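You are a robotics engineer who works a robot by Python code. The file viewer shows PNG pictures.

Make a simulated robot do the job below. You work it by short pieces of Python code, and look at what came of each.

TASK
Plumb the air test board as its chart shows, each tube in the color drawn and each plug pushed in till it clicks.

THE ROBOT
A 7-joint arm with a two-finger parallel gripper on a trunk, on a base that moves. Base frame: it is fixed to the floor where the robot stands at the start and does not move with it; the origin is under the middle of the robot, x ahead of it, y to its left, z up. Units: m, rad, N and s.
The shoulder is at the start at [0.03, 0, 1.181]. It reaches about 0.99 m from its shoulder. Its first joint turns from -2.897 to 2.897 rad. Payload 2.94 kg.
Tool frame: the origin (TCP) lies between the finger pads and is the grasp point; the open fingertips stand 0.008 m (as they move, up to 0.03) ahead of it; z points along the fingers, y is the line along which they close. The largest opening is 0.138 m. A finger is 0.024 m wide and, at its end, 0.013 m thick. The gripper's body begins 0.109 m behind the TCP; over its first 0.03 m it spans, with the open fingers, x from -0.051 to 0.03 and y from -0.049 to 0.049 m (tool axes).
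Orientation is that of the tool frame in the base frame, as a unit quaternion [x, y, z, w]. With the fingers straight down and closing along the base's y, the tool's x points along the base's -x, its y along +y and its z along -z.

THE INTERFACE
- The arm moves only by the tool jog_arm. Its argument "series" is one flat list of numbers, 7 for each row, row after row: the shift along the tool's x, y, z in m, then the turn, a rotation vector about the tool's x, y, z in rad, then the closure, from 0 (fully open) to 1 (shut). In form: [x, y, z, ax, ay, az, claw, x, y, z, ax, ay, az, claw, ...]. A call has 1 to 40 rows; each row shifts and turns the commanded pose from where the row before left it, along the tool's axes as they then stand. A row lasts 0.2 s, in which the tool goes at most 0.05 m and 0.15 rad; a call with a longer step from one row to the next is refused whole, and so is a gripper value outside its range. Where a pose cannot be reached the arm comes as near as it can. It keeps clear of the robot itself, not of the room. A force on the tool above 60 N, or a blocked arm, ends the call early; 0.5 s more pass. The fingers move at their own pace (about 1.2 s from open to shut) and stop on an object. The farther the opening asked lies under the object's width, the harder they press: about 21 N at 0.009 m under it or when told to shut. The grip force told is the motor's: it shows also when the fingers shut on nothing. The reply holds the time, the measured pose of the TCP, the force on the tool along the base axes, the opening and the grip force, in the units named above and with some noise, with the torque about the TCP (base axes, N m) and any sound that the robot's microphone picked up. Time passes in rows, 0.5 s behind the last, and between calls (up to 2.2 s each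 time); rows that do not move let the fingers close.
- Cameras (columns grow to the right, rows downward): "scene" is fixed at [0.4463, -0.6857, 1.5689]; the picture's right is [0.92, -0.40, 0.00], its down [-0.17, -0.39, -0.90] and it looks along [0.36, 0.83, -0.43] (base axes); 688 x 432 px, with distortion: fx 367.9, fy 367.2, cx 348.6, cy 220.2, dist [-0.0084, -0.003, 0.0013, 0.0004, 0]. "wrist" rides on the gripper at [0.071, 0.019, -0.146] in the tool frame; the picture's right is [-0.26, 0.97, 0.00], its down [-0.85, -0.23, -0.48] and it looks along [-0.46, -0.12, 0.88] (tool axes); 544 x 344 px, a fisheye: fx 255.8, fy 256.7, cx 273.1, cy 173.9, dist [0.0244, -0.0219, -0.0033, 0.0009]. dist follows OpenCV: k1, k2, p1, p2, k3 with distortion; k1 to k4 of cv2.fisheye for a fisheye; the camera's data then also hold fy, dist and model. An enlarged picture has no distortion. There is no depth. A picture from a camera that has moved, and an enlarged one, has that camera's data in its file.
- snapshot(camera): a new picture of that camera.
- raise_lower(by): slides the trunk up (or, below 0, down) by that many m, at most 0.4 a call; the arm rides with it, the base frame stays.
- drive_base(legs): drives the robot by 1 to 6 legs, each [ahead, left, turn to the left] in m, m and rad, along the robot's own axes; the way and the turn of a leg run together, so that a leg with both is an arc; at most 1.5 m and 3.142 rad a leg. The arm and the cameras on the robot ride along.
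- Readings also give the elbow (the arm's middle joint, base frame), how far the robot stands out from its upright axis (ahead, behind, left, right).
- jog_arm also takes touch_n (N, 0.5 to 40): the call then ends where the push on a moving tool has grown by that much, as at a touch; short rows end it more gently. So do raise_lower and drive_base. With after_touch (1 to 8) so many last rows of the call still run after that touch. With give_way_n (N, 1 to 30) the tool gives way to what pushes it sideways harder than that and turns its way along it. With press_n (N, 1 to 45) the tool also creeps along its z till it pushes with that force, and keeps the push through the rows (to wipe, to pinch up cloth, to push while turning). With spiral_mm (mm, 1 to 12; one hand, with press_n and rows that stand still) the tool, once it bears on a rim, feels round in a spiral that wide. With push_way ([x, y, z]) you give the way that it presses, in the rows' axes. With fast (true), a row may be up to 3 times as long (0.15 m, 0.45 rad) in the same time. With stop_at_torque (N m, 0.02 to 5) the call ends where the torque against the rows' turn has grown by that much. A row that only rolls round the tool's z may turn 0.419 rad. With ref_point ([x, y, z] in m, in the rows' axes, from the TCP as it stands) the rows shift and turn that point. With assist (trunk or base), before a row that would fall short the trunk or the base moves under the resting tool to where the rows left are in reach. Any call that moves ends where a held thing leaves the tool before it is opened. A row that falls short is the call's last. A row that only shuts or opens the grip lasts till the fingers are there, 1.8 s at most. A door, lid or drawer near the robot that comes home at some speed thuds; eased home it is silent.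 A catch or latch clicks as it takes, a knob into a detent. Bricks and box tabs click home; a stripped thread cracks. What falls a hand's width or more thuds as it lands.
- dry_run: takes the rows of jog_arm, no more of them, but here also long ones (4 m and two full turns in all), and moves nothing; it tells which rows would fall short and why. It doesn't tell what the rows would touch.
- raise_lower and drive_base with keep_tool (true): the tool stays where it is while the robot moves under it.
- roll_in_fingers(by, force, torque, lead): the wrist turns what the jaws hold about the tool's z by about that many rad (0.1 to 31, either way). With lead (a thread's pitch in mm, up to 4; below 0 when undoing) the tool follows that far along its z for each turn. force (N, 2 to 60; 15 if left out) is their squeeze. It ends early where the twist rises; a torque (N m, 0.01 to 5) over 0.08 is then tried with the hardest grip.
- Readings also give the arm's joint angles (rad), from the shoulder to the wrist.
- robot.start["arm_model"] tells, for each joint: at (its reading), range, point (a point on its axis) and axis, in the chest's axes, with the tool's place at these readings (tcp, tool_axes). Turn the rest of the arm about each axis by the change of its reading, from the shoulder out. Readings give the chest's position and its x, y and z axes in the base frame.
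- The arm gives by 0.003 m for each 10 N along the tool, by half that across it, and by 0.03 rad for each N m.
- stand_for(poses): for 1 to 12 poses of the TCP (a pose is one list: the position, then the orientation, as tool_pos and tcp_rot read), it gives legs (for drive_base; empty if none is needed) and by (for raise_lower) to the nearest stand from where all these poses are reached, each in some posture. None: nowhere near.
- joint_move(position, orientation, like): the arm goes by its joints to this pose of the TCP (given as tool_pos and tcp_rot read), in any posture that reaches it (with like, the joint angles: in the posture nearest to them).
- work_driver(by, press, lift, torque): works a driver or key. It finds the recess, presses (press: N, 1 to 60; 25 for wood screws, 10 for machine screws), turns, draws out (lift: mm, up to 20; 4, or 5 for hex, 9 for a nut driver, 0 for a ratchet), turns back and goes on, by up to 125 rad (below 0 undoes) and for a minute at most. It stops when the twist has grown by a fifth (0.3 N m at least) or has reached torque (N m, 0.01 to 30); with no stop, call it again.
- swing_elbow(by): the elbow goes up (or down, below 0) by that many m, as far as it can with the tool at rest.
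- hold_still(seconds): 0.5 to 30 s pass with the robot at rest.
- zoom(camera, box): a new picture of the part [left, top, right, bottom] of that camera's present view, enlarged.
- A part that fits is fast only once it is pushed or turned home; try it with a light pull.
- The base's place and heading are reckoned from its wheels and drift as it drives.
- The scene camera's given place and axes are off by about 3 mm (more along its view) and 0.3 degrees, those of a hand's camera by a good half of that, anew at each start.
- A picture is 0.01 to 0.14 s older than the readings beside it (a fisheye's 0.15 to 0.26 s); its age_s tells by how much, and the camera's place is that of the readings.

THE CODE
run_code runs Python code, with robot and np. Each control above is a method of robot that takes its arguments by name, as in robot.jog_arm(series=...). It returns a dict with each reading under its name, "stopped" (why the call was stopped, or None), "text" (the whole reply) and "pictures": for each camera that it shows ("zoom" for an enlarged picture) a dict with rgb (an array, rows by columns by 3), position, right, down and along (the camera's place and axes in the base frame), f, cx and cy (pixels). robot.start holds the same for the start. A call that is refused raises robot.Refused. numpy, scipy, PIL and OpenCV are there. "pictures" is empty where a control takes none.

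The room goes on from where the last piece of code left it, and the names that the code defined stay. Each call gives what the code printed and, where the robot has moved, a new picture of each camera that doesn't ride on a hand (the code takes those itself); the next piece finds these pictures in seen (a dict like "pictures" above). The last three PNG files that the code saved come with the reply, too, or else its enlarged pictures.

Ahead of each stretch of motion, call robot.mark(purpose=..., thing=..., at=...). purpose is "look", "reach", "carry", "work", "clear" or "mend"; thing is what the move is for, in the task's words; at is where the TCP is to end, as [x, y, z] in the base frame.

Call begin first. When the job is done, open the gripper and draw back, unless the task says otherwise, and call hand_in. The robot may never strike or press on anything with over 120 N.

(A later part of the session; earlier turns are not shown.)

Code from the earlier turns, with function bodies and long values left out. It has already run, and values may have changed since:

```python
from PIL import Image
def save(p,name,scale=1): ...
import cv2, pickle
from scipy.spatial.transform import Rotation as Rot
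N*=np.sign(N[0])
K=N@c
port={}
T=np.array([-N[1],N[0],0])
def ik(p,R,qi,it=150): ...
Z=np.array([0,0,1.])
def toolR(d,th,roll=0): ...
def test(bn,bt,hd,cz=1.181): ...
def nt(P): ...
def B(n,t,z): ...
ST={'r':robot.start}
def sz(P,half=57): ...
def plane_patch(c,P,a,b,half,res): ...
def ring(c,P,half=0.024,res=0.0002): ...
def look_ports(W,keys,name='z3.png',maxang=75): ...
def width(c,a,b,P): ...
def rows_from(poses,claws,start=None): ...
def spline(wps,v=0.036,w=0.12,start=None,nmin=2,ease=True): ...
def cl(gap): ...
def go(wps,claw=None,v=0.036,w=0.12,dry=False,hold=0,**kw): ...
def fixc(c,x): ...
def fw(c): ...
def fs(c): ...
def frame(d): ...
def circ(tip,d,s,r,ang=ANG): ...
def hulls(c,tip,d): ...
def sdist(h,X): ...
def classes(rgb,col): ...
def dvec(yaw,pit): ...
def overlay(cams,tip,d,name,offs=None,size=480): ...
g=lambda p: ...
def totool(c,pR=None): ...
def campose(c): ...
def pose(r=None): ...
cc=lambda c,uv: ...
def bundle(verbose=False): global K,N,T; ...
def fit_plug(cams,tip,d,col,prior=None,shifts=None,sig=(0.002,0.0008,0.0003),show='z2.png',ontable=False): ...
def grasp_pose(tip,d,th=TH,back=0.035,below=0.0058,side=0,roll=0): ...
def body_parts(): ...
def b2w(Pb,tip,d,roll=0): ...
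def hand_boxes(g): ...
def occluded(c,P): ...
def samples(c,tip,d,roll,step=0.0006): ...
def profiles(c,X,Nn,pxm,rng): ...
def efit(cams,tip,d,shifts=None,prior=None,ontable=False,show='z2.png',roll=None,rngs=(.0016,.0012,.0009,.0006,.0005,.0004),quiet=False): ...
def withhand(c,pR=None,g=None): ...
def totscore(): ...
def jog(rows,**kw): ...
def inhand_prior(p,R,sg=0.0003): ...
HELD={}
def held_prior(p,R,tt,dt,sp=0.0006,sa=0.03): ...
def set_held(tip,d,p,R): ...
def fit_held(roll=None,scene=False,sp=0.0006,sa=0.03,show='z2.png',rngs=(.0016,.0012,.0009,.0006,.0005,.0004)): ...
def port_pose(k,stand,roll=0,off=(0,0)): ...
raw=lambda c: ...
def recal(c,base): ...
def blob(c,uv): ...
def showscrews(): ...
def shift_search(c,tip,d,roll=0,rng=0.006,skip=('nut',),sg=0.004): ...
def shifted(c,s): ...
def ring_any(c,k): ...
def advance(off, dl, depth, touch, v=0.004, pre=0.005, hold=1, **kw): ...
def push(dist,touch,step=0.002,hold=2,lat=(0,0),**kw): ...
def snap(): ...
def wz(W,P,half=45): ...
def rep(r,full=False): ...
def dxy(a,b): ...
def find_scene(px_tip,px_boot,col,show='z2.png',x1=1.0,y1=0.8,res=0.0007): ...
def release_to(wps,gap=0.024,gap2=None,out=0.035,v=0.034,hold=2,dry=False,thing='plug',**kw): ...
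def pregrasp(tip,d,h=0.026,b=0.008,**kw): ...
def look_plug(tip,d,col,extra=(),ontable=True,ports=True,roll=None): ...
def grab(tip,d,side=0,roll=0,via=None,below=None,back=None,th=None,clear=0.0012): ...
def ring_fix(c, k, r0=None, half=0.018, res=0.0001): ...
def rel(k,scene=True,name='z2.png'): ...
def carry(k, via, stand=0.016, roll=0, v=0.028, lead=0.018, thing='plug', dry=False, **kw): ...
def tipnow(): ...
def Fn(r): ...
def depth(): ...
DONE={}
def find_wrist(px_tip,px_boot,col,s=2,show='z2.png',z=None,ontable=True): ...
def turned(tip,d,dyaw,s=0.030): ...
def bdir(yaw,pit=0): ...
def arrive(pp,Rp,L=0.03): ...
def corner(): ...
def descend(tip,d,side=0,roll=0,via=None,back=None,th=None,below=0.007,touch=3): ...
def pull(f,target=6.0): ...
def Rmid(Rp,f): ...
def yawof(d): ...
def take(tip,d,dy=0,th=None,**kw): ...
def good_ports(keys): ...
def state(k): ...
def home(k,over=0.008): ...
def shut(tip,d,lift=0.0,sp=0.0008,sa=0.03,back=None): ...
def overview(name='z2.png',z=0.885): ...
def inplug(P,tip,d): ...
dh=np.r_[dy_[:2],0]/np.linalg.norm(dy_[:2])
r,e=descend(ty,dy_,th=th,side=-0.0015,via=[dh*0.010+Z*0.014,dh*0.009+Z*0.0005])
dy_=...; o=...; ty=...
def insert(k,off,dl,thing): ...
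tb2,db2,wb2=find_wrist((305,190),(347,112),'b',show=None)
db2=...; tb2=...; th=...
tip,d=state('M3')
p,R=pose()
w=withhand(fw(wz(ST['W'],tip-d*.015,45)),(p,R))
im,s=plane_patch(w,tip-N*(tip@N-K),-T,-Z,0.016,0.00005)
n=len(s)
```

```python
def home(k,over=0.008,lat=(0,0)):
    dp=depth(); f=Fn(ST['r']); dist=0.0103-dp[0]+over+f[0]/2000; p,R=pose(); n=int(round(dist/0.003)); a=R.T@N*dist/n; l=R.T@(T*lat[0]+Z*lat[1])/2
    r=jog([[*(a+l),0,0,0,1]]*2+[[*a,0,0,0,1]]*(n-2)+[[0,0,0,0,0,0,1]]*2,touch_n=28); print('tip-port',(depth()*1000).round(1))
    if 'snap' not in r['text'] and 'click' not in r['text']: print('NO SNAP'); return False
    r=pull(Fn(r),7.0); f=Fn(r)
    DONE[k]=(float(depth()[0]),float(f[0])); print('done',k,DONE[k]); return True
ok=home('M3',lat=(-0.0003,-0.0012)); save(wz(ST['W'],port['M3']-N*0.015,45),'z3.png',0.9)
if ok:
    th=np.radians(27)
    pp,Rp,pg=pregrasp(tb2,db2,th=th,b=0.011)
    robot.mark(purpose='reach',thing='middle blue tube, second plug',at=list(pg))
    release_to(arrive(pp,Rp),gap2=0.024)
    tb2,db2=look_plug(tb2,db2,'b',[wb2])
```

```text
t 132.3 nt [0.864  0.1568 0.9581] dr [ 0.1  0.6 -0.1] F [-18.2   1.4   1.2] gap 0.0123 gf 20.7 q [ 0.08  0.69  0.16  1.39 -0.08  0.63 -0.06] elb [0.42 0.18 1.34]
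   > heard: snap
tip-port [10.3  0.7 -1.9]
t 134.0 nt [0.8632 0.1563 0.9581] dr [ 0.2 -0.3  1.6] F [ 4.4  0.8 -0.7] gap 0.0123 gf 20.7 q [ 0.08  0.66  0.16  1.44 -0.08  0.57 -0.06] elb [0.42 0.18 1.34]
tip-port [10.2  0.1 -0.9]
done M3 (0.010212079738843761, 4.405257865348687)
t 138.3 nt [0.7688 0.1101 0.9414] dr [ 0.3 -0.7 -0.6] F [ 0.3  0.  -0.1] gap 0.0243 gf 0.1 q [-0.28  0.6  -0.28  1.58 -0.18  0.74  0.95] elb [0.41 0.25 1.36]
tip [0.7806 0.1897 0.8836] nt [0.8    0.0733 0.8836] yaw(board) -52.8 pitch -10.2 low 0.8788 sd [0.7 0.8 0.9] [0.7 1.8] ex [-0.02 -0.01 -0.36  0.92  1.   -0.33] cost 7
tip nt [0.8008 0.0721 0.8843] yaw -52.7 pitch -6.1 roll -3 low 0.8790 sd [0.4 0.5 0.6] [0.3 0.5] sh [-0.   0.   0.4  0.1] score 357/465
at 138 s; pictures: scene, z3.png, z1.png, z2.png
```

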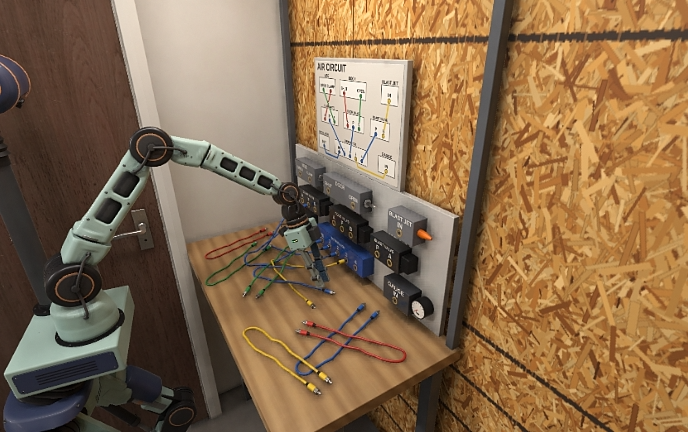

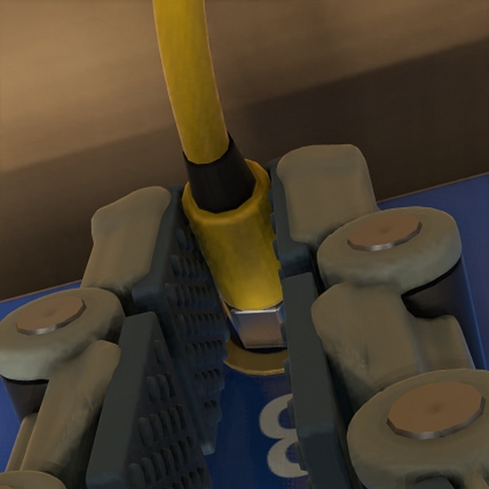

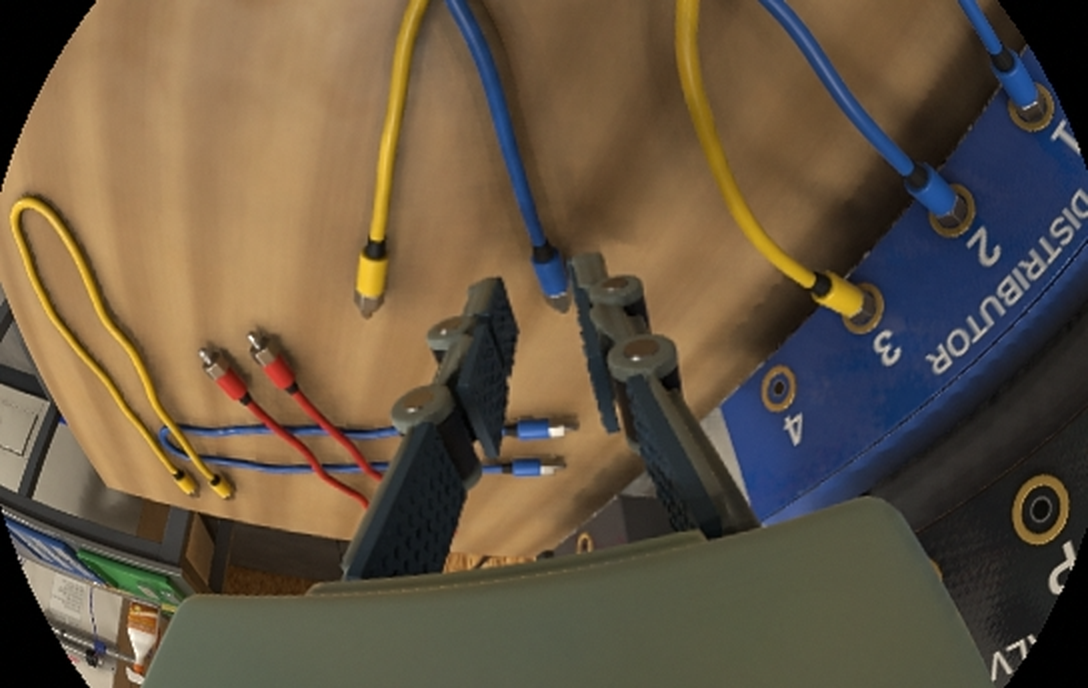

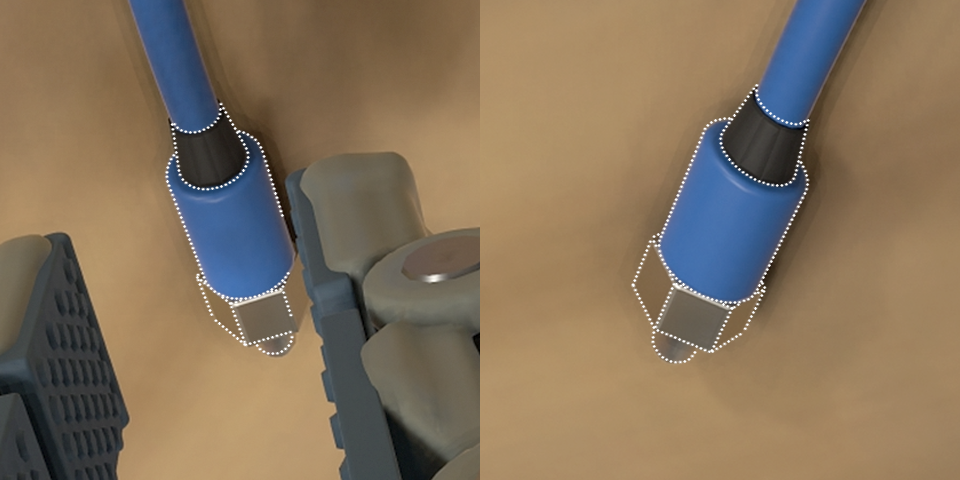

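```python
good_ports(['M4','DP'])
if take(tb2,db2,0,th):
    t_=tipnow(); carry('DP',[(t_+Z*0.04+T*0.008,0.12),(B(0.83,0.135,1.0),0.65)],v=0.03,thing='blue tube plug to DOOR VALVE P')
    o=rel('DP')
```

```text
M4 [0.8903 0.1012 0.9325] r 0.0105 sc 0.95 n 90
DP [0.8903 0.1808 1.0375] r 0.0106 sc 0.96 n 90
t 140.6 nt [0.7801 0.101  0.9135] dr [ 0.7  0.1 -1.1] F [0.6 0.6 0.6] gap 0.0243 gf 0.0 q [-0.24  0.67 -0.26  1.54 -0.16  0.7   0.93] elb [0.42 0.24 1.34]
corner z 0.8812 err [ 0.1 -1.1  0.1]
axial err 0.1
t 141.4 nt [0.7801 0.101  0.9135] dr [ 0.7  0.2 -1.1] F [-0.2  0.  -0. ] gap 0.0123 gf 21.0 q [-0.24  0.67 -0.26  1.54 -0.16  0.7   0.93] elb [0.42 0.24 1.34]
held tip [-22.9  -0.9  39.9] ang 26.7 side 0.0
tip nt [0.801 0.073 0.884] yaw -52.8 pitch -5.8 roll -4 low 0.8787 sd [0.4 0.5 0.7] [0.8 0.9] sh [-0. -0.] score 86/97
held tip [-22.3  -0.2  39.9] ang 26.4 side -0.0
back 35.1 below 6.4
t 144.2 nt [0.8379 0.1797 1.0645] dr [-0.2 -1.1  0.1] F [-0.2  1.  -1. ] gap 0.0123 gf 20.9 q [ 0.03  0.49  0.13  1.4  -0.03  0.79 -0.07] elb [0.37 0.2  1.38]
scene lock [-2.4  0.5] 0.72
tip nt [0.8758 0.1799 1.0393] yaw 0.6 pitch 1.2 roll -2 low 1.0323 sd [0.6 0.2 0.5] [0.6 0.5] sh [-0.  0.  0.  0.] score 131/163
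held tip [-22.5  -0.   39.5] ang 25.5 side 0.2
map: tip-port [-14.4  -1.4   1.1]
wrist: tip-port [-14.4  -1.6   0.2] ring r 0.00877 n 29
two views: tip-port [-15.6  -1.5   1.2] [0.0003, 0.0003] [0.0004, 0.0004] tip moved [-1.   0.1  0.3] port moved [0.2 0.1 0.3]
at 144 s; pictures: scene, z2.png, z3.png, z1.png
```

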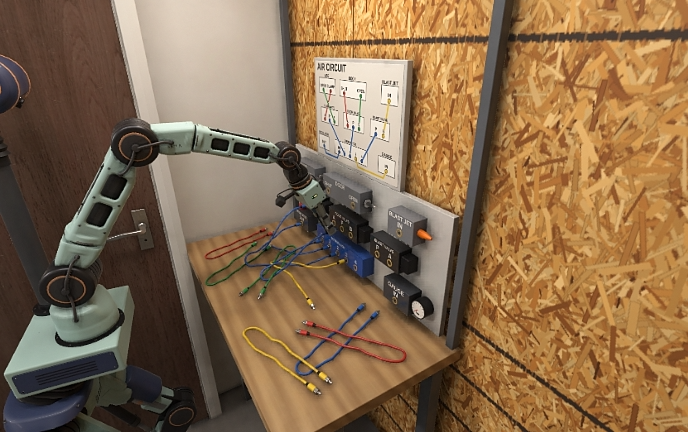

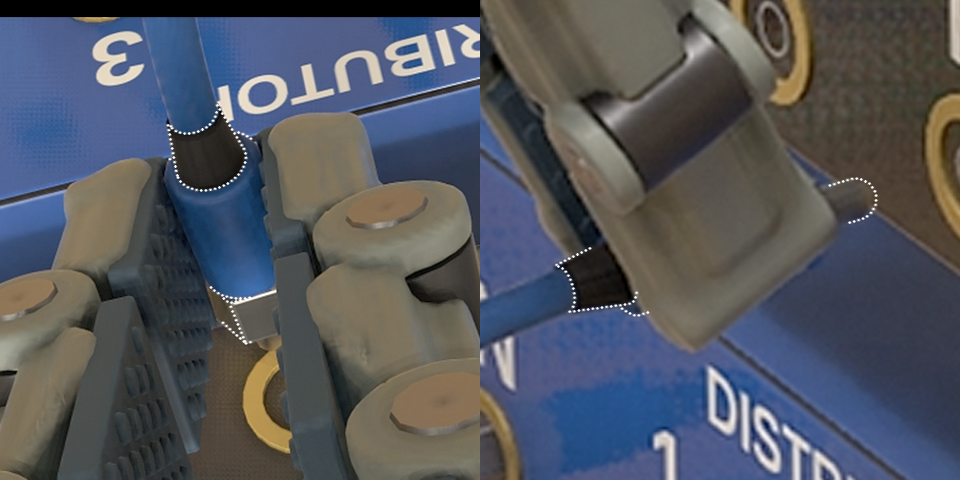

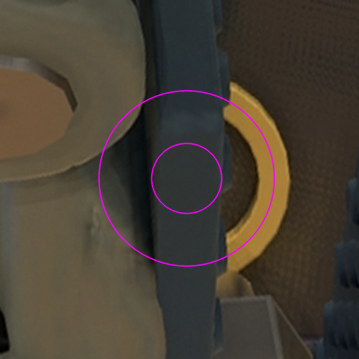

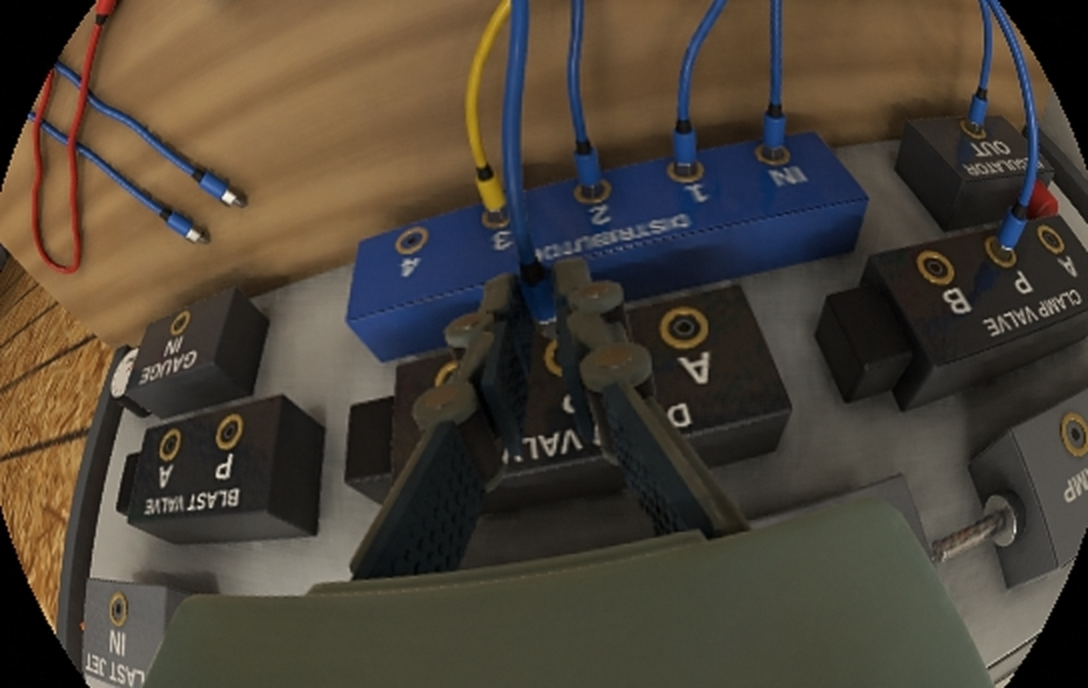

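```python
def seat_check():
    p,R=pose(); w=withhand(fw(wz(ST['W'],p+R@(HELD['t']-HELD['d']*.02),45)),(p,R)); best=None
    for da_ in (0,-4,4):
        dl=Rot.from_rotvec([0,np.radians(da_),0]).apply(HELD['d']); tl=HELD['t']-HELD['d']*.028+dl*.028
        tip,d=efit([w],p+R@tl,R@dl,roll=HELD.get('roll'),prior=held_prior(p,R,tl,dl,0.0003,0.15),shifts=[.00005],show=None,rngs=(.0014,.001,.0007,.0005,.0004),quiet=True); x,D,e=ST['fit']
        sc=sum((a[4]*np.exp(-0.5*(b/0.00015)**2)).sum() for a,b in zip(D,e))
        if best is None or sc>best[0]: best=(sc,tip,d)
    _,tip,d=best; print('seated: pitch %.1f yaw %.1f score %.0f'%(np.degrees(np.arcsin(d[2])),yawof(d),best[0]),'tip-P0',(nt(tip-ST['P0'])*1000).round(1)); return tip,d
def insert(k,off,dl,thing):
    robot.mark(purpose='work',thing=thing,at=[float(a) for a in port_pose(k,-0.0103)[0]])
    dl=np.array(dl); dl[1:]*=0.7
    r=advance(off,dl,0.0072,5,hold=0); tip,d=seat_check()
    if depth()[0]<0.0019 or abs(d[2])>0.1: print('NOT IN'); ok=False
    else: ok=home(k,lat=(0,float(np.clip(0.022*d[2],-0.002,0.002))))
    save(wz(ST['W'],port[k]-N*0.015,45),'z3.png',0.9); return ok
good_ports(['M4','DA','CB','CA','BP','BA','GI','JI','VC'])
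insert('DP',(-0.0154,-0.0015,0.0010),o['d'],'blue tube plug into DOOR VALVE P')
overview(); bundle()
```

```text
M4 [0.8903 0.1031 0.935 ] r 0.0105 sc 0.95 n 90
DA [0.8903 0.2331 1.0388] r 0.0106 sc 0.99 n 90
CB [0.8903 0.367  1.039 ] r 0.0108 sc 0.98 n 90
CA [0.8903 0.4691 1.039 ] r 0.0107 sc 0.88 n 90
BP [ 0.8903 -0.0076  1.0383] r 0.0107 sc 0.97 n 90
BA [ 0.8903 -0.0629  1.0383] r 0.0107 sc 0.94 n 90
GI [ 0.8903 -0.0949  0.9343] r 0.0112 sc 0.85 n 90
JI [ 0.8903 -0.0942  1.1417] r 0.0102 sc 0.88 n 90
t 146.1 nt [0.8572 0.1831 1.0638] dr [-0.6  1.9  1.9] F [-5.4 -0.7 -0.7] gap 0.0123 gf 20.7 q [ 0.    0.56  0.11  1.29 -0.04  0.85 -0.04] elb [0.39 0.2  1.37]
tip-port [ 3.4  1.4 -0.3] moment [-0.0081  0.0821 -0.02  ]
seated: pitch -0.2 yaw -0.7 score 74 tip-P0 [ 3.4  1.  -0.5]
t 147.6 nt [0.8646 0.1821 1.0642] dr [-0.3 -0.1 -1.5] F [-15.4  -0.5  -0.1] gap 0.0123 gf 21.4 q [-0.    0.6   0.11  1.22 -0.05  0.9  -0.04] elb [0.4  0.2  1.36]
   > heard: snap
tip-port [10.5  0.5 -0.4]
t 148.5 nt [0.8625 0.1823 1.0635] dr [-1.4  2.2  0.4] F [ 4.6 -0.8 -0.7] gap 0.0123 gf 21.0 q [-0.    0.56  0.11  1.28 -0.05  0.84 -0.04] elb [0.39 0.2  1.37]
tip-port [ 9.   0.5 -0.3]
done DP (0.009014626578505441, 4.640091768259942)
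head 8.53 K 0.8910 rows [0.9335 1.0386 1.1435] sd [0.0014 0.0005 0.0008 0.0008 0.0008] 
w [-0.0005  0.0002 -0.0024 -0.0014  0.0025 -0.0019] [0.0003 0.0006 0.0006 0.0009 0.0012 0.0008] 
s [-0.0015  0.0001  0.0095  0.007  -0.0027  0.0009] cost 46.9 335 rms 8e-05 0.00011 V [0.0004 0.0004 0.0005 0.0012 0.0004 0.0006]
at 149 s; pictures: scene, z3.png, z2.png
```

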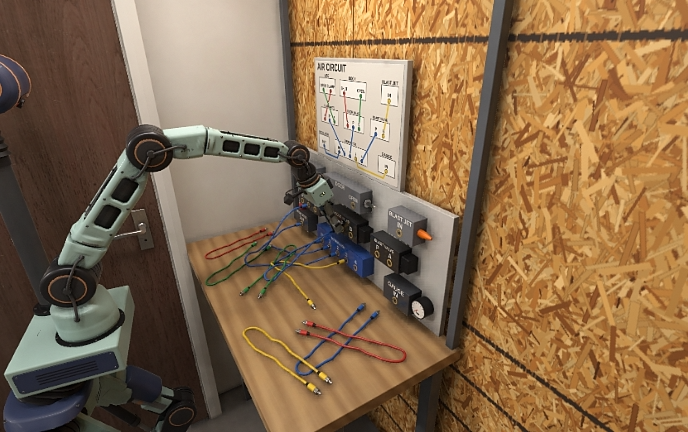

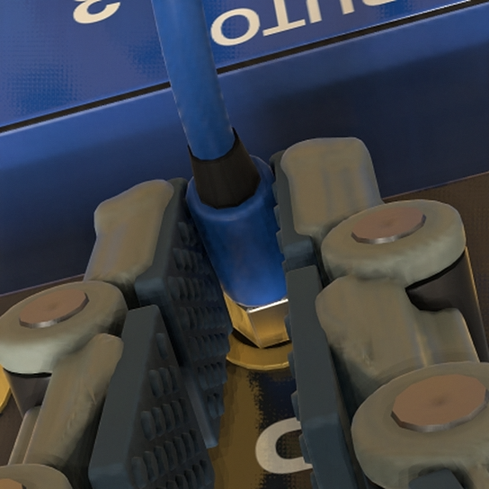

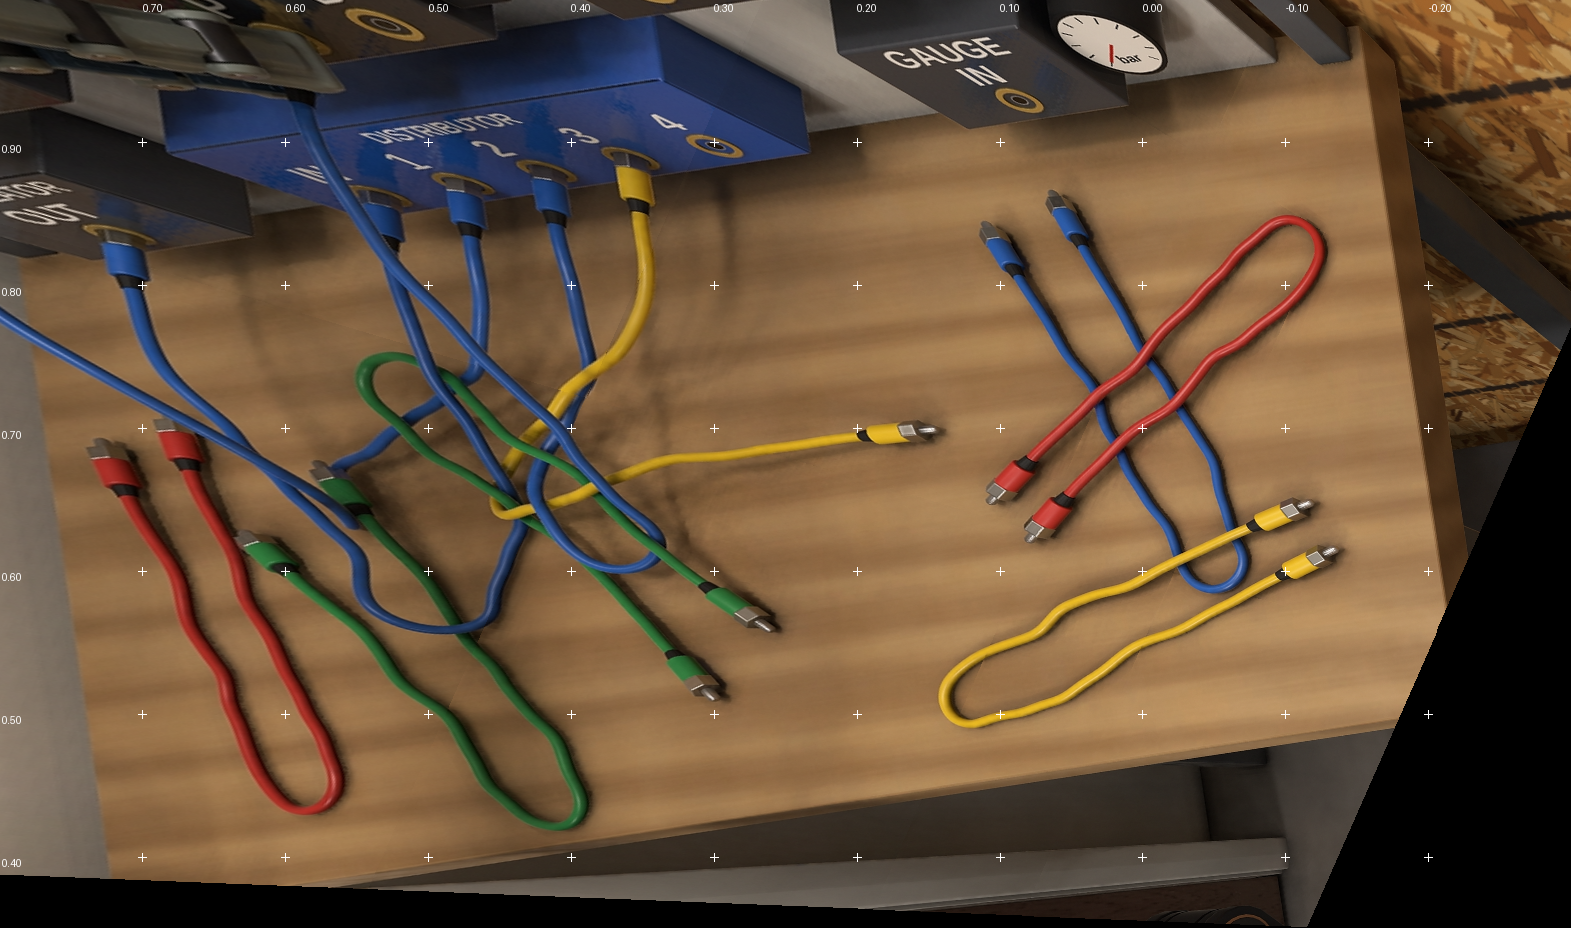

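```python
tr,dr_,sr=find_scene((988,502),(1031,460),'r',show='z3.png')
th=np.radians(25); tv,dv=turned(tr,dr_,-6)
pp,Rp,pg=pregrasp(tv,dv,th=th,b=0.011)
wps=[(B(0.77,0.09,1.07),Rmid(Rp,0.5))]+arrive(pp,Rp)
release_to(wps+[(pg,Rp)],gap2=0.024,dry=True)
robot.mark(purpose='reach',thing='right red tube plug',at=list(pg))
release_to(wps,gap2=0.024)
tr,dr_=look_plug(tr,dr_,'r',[sr])
```

```text
tip [0.6469 0.1096 0.8851] nt [0.656  0.0124 0.8851] yaw(board) 125.7 pitch -2.1 low 0.8790 sd [0.5 1.2 0.8] [2.5 1.6] ex [ 0.    0.   -0.03] cost 2
tip nt [0.6574 0.0116 0.8845] yaw 123.6 pitch -4.1 roll 30 low 0.8789 sd [0.2 0.8 0.6] [0.7 0.7] sh [0. 0.] score 209/264
24 every row is in reach
t 154.5 nt [ 0.6814 -0.0278  0.9403] dr [-1.5 -2.1  1.5] F [ 0.4 -0.  -0.4] gap 0.0244 gf 0.1 q [ 0.63  0.96  0.5   0.98 -0.18  1.57 -2.45] elb [0.41 0.02 1.27]
tip [0.6481 0.1092 0.8844] nt [0.6571 0.0119 0.8844] yaw(board) 123.6 pitch -5.7 low 0.8789 sd [0.6 0.8 0.8] [1.2 1.7] ex [-0.   -0.   -0.14 -0.07  0.52 -0.06] cost 8
tip nt [0.657  0.0118 0.8845] yaw 124.1 pitch -4.1 roll 32 low 0.8790 sd [0.3 0.5 0.6] [0.3 0.4] sh [ 0.  -0.  -0.1 -0.2] score 397/497
at 155 s; pictures: scene, z3.png, z1.png, z2.png
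```

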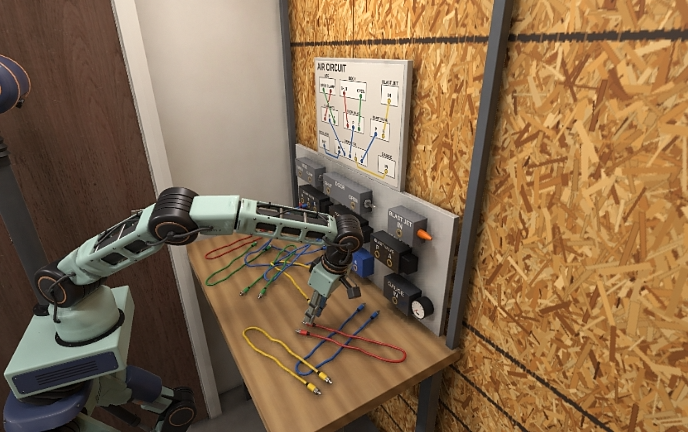

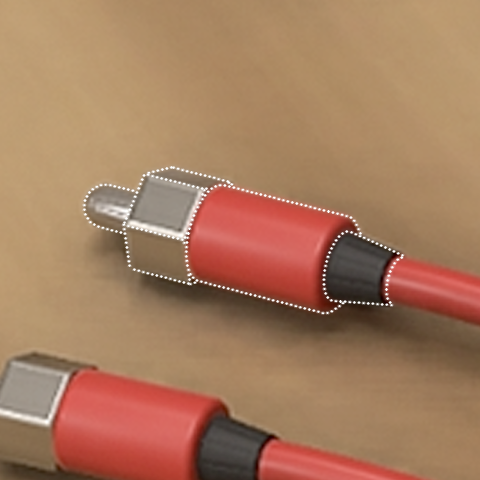

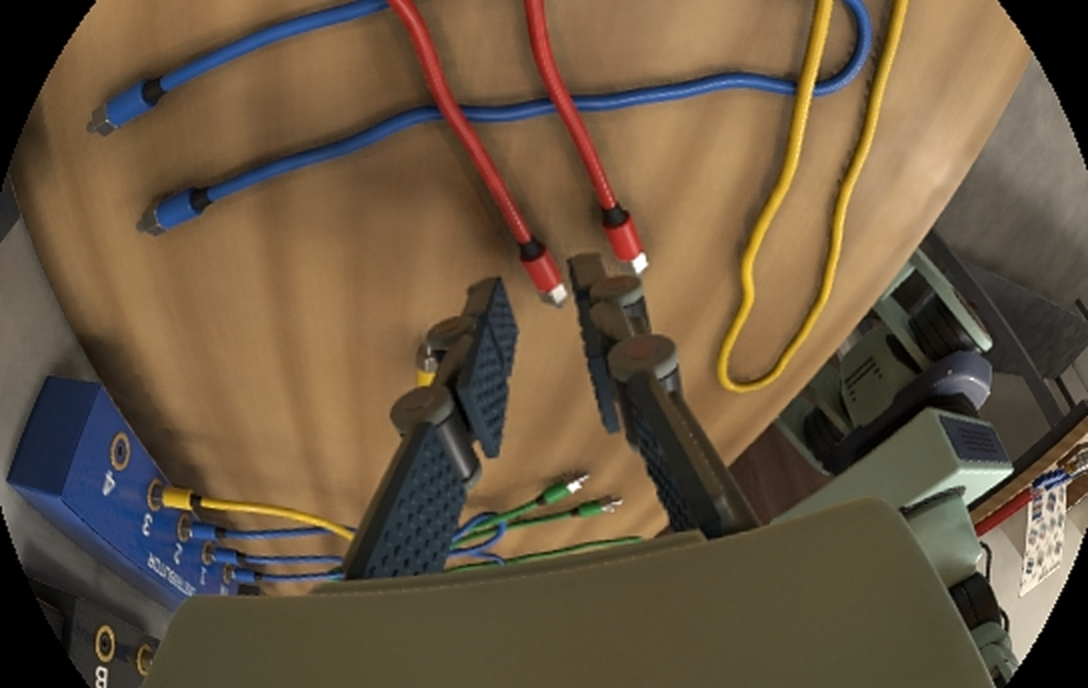

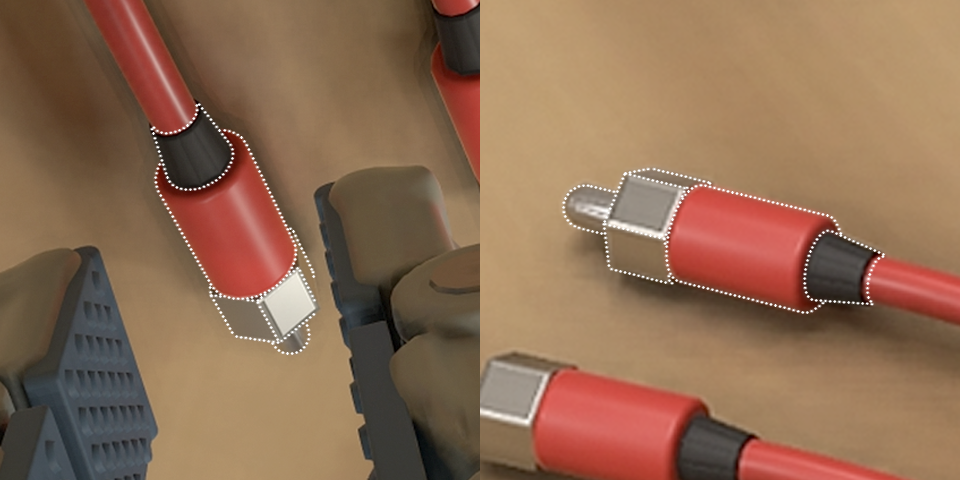

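```python
if take(tr,dr_,0,th,side=-0.001):
    t_=tipnow(); carry('DA',[(t_+Z*0.045+T*0.01+N*0.005,0.08),(B(0.735,0.09,1.04),0.5),(B(0.815,0.19,1.085),0.88)],v=0.034,thing='red tube plug to DOOR VALVE A')
    o=rel('DA'); overview('z3.png')
```

```text
t 156.8 nt [ 0.6764 -0.0163  0.9119] dr [-2.1 -3.1 -0.1] F [-0.7 -0.3  1.1] gap 0.0244 gf 0.1 q [ 0.62  0.97  0.51  1.06 -0.22  1.5  -2.52] elb [0.41 0.02 1.26]
corner z 0.8796 err [ 1.1 -0.7 -0.9]
axial err -1.4
t 157.8 nt [ 0.6776 -0.017   0.9112] dr [-1.8 -1.4 -0.9] F [0.4 0.4 0.4] gap 0.0132 gf 21.0 q [ 0.62  0.97  0.51  1.05 -0.22  1.51 -2.52] elb [0.41 0.02 1.26]
held tip [-23.5   1.   37.5] ang 25.0 side 0.0
tip nt [0.6581 0.0125 0.8843] yaw 123.2 pitch -4.4 roll 33 low 0.8788 sd [0.4 0.5 0.7] [0.5 0.7] sh [ 0. -0.] score 105/122
held tip [-23.4  -0.3  37.7] ang 25.3 side -0.9
back 35.3 below 8.1
t 162.7 nt [0.838  0.2326 1.0618] dr [-0.3 -0.6 -0.5] F [ 0.1 -0.5  0. ] gap 0.0132 gf 20.8 q [-0.04  0.5   0.18  1.38 -0.13  0.82  0.08] elb [0.38 0.21 1.38]
scene lock [-1.4 -0.5] 0.82
tip nt [0.8754 0.2329 1.0383] yaw 0.5 pitch 1.3 roll 32 low 1.0312 sd [0.5 0.1 0.5] [0.4 0.5] sh [ 0.  -0.  -0.1 -0.1] score 147/195
held tip [-23.6  -0.   37.3] ang 24.1 side -0.2
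map: tip-port [-15.6   0.6  -0.2]
wrist: tip-port [-15.6   0.9  -0.4] ring r 0.00878 n 52
two views: tip-port [-15.9   0.9   0.1] [0.0, 0.0] [0.0001, 0.0001] tip moved [-0.8  0.1  0.6] port moved [-0.5 -0.3  0.3]
at 163 s; pictures: scene, z2.png, z1.png, z3.png
```

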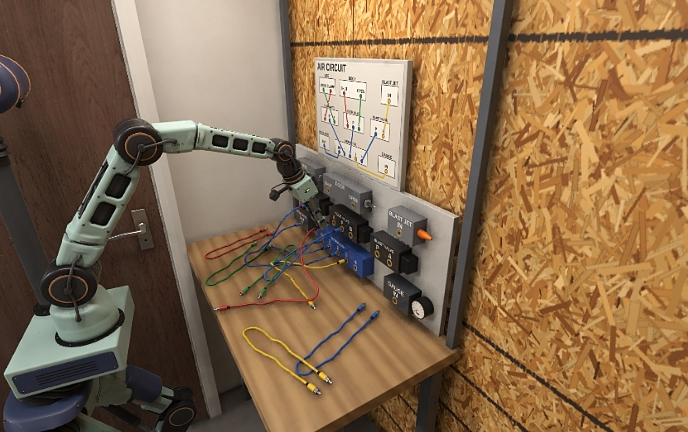

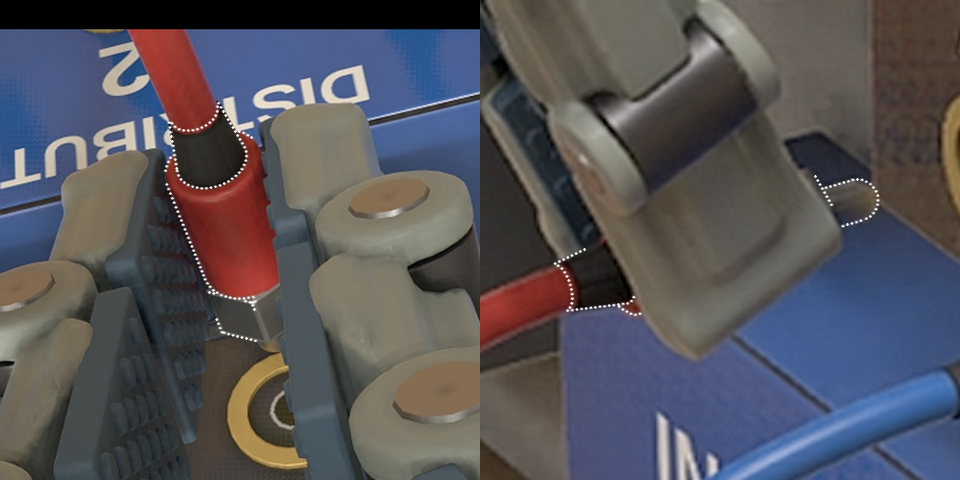

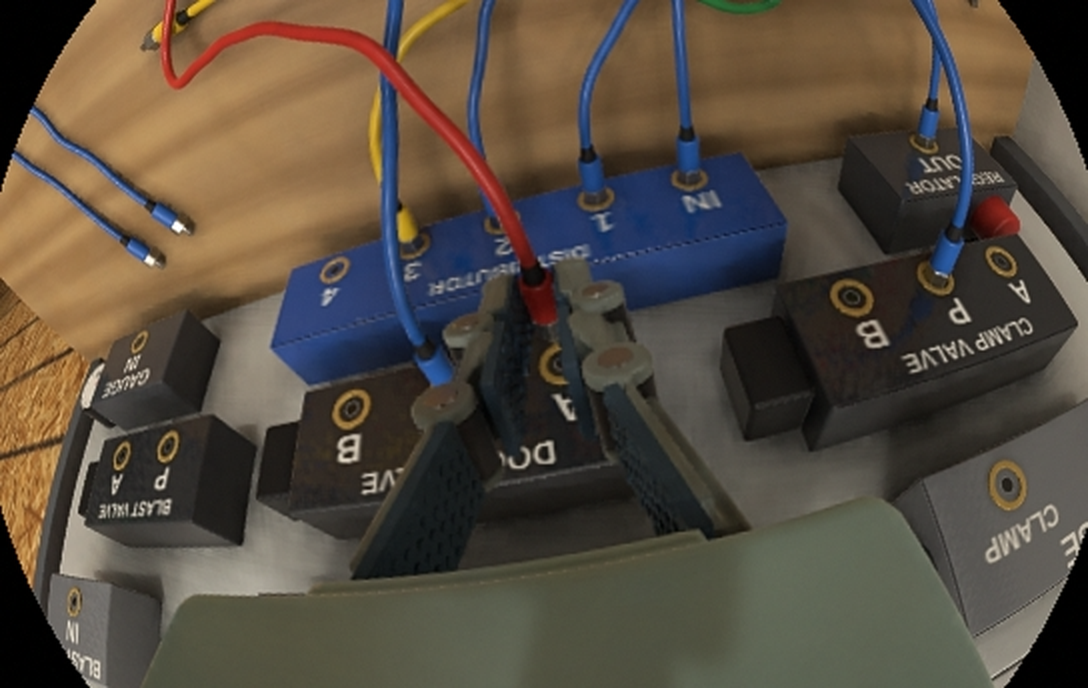

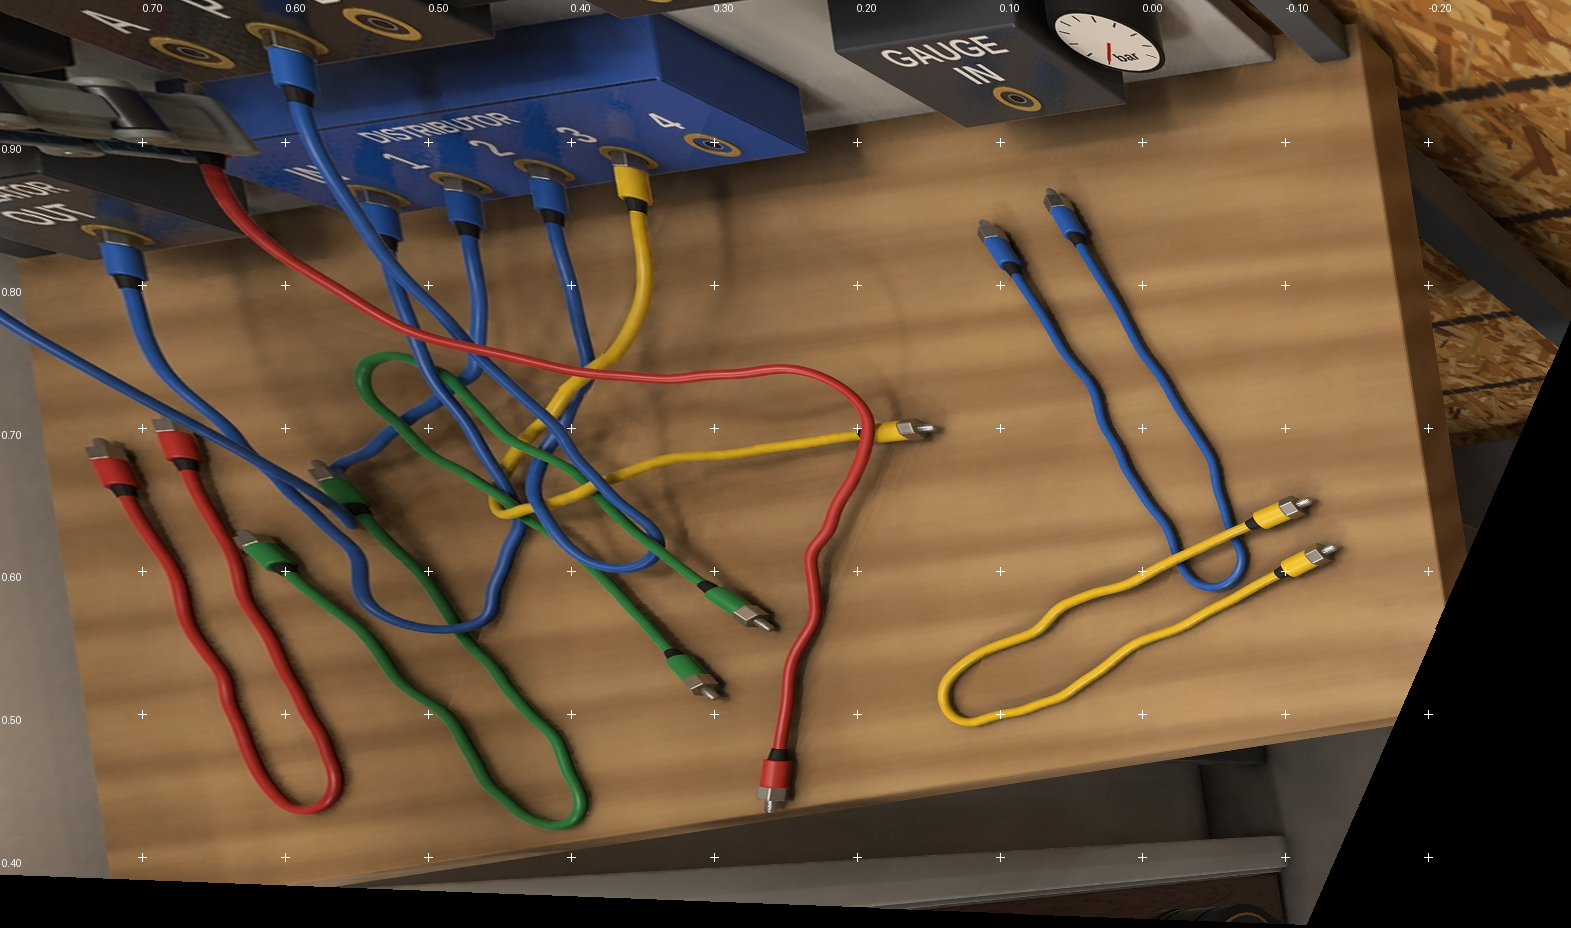

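```python
good_ports(['M4','DB','CB','CA','BP','BA','JI','VC'])
insert('DA',(-0.0158,0.0009,0.0),o['d'],'red tube plug into DOOR VALVE A')
overview()
```

```text
M4 [0.891  0.1008 0.9328] r 0.0105 sc 0.95 n 90
DB [0.891  0.1286 1.0375] r 0.0107 sc 0.98 n 90
CB [0.891  0.3669 1.0382] r 0.0107 sc 0.99 n 90
CA [0.891  0.4697 1.0383] r 0.0110 sc 0.92 n 90
BP [ 0.891  -0.0116  1.0369] r 0.0109 sc 0.94 n 90
BA [ 0.891  -0.0677  1.0368] r 0.0110 sc 0.87 n 90
JI [ 0.891  -0.0997  1.1414] r 0.0105 sc 0.91 n 90
VC [0.891  0.3983 1.142 ] r 0.0105 sc 0.95 n 90
t 165.3 nt [0.8572 0.2317 1.063 ] dr [-0.7 -1.2  0.9] F [-0.9  0.2 -0.4] gap 0.0127 gf 20.4 q [-0.06  0.57  0.17  1.26 -0.13  0.9   0.08] elb [0.4  0.21 1.36]
   > stopped in row 8: the force on the tool changed by as much as was asked; the commanded pose now lies on the ro
tip-port [ 2.8 -0.2  0.4] moment [ 0.045  -0.0371  0.04  ]
seated: pitch -1.4 yaw 1.0 score 63 tip-P0 [ 2.7 -0.  -0.4]
t 166.8 nt [0.8652 0.2317 1.0626] dr [ 0.5 -0.4 -0.7] F [-17.3   1.3   2. ] gap 0.0127 gf 20.8 q [-0.06  0.62  0.17  1.18 -0.13  0.95  0.07] elb [0.41 0.21 1.36]
   > heard: snap
tip-port [10.5 -0.2 -0.6]
t 168.9 nt [0.8639 0.2314 1.0621] dr [ 0.  -0.6 -1.1] F [4.9 1.1 0.2] gap 0.0127 gf 21.8 q [-0.06  0.58  0.17  1.24 -0.13  0.89  0.08] elb [0.4  0.21 1.36]
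tip-port [ 9.8 -0.4 -0.1]
done DA (0.009758613852080005, 4.865536728662785)
at 169 s; pictures: scene, z3.png, z2.png
```

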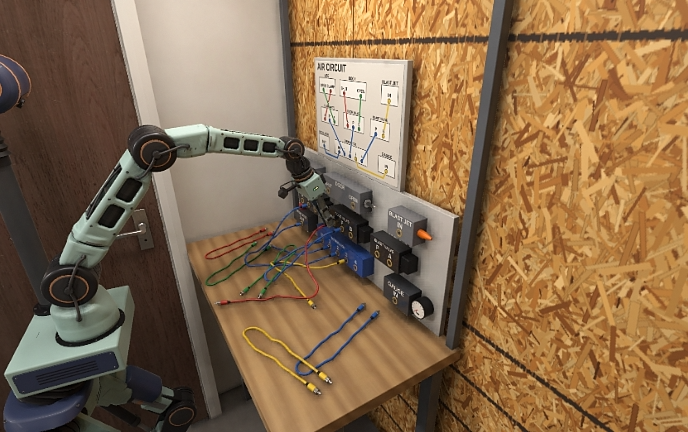

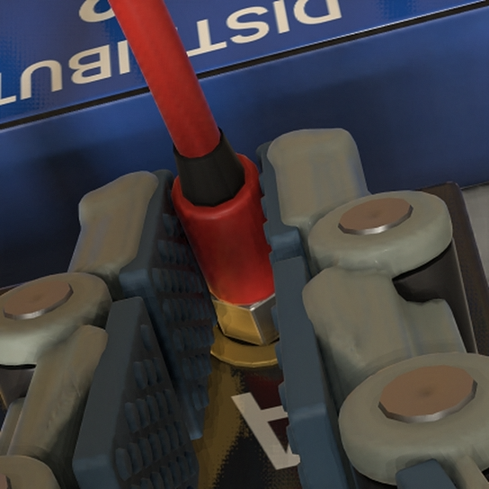

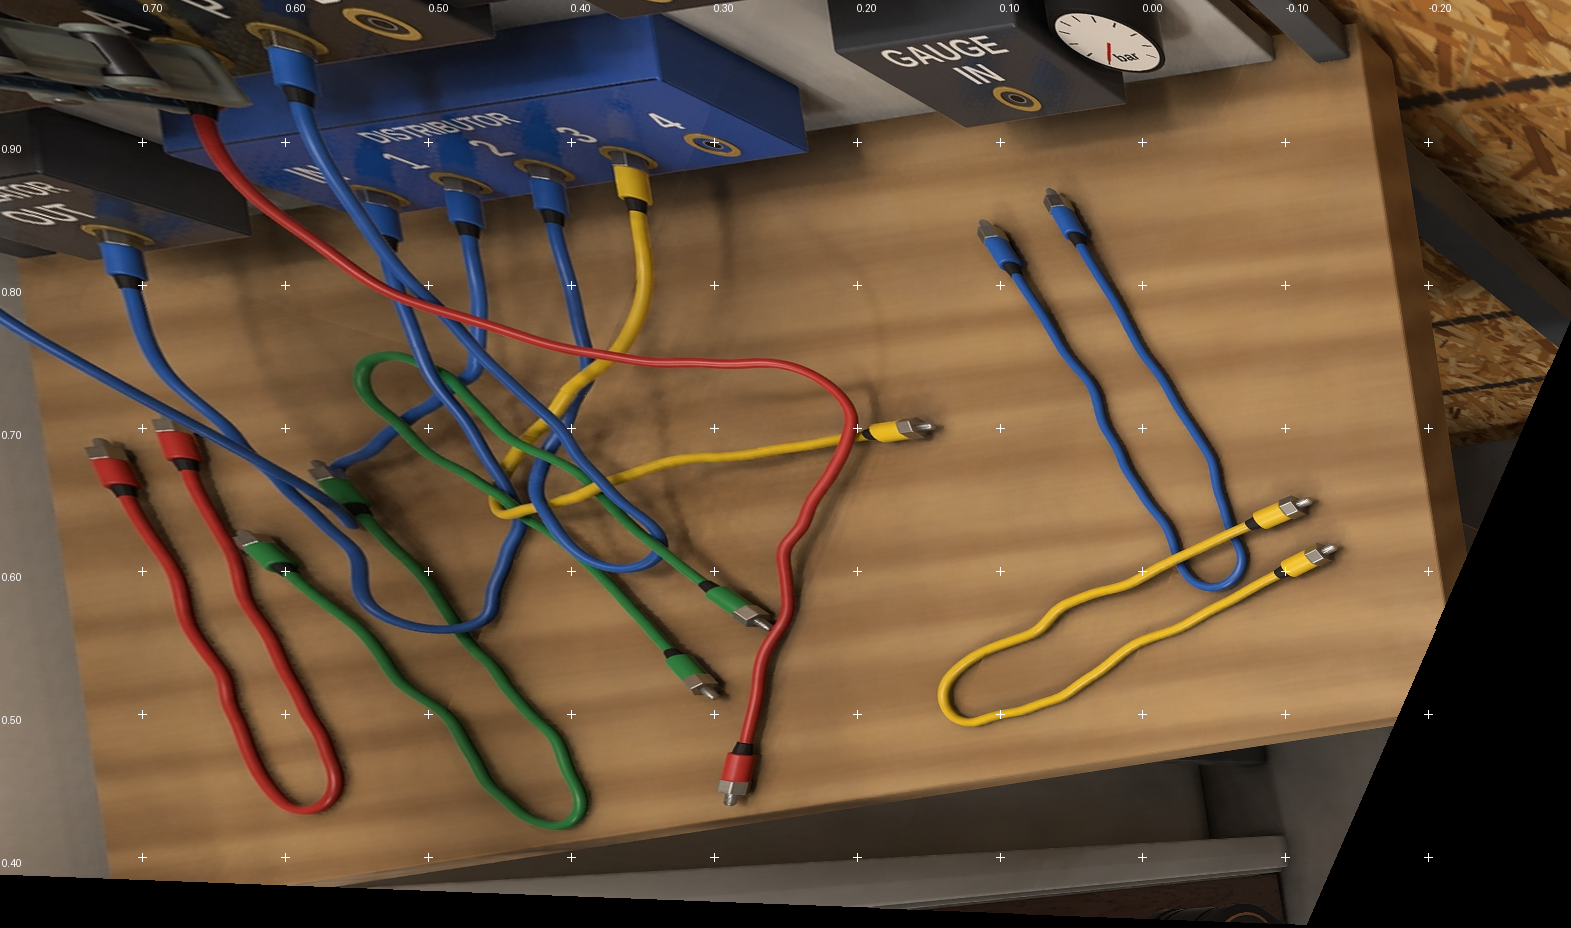

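```python
tr,dr_,sr=find_scene((728,805),(744,743),'r',show='z3.png')
th=np.radians(25); tv,dv=turned(tr,dr_,-8)
pp,Rp,pg=pregrasp(tv,dv,th=th,b=0.011)
wps=[(B(0.68,0.215,1.09),Rmid(Rp,0.5))]+arrive(pp,Rp)
release_to(wps+[(pg,Rp)],gap2=0.028,dry=True)
robot.mark(purpose='reach',thing='red tube, second plug',at=list(pg))
if release_to(wps,gap2=0.028): tr,dr_=look_plug(tr,dr_,'r',[sr])
```

```text
tip [0.4361 0.2903 0.8852] nt [0.4744 0.2225 0.8852] yaw(board) 153.4 pitch -1.8 low 0.8790 sd [0.5 1.4 0.8] [3.3 1.7] ex [-0.    0.   -0.19] cost 3
tip nt [0.4743 0.2216 0.8849] yaw 155.6 pitch -1.3 roll -16 low 0.8789 sd [0.2 1.  0.7] [1.4 1. ] sh [-0.  0.] score 194/272
29 every row is in reach
t 175.5 nt [0.512  0.1997 0.9409] dr [-1.9 -3.   1.3] F [ 0.   0.1 -0.6] gap 0.0276 gf 0.2 q [ 0.63  0.45  0.71  1.97 -0.11  1.2  -2.59] elb [0.32 0.12 1.39]
tip [0.4347 0.2898 0.8855] nt [0.4728 0.2222 0.8855] yaw(board) 157.2 pitch -0.2 low 0.8790 sd [0.7 0.4 0.7] [1.2 1.6] ex [ 0.    0.   -0.15  0.57  0.23 -0.22] cost 6
tip nt [0.4734 0.2214 0.886 ] yaw 158.2 pitch 0.8 roll -15 low 0.8793 sd [0.4 0.3 0.5] [0.3 0.4] sh [ 0.   0.  -0.6  0.2] score 394/525
at 176 s; pictures: scene, z3.png, z1.png, z2.png
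```

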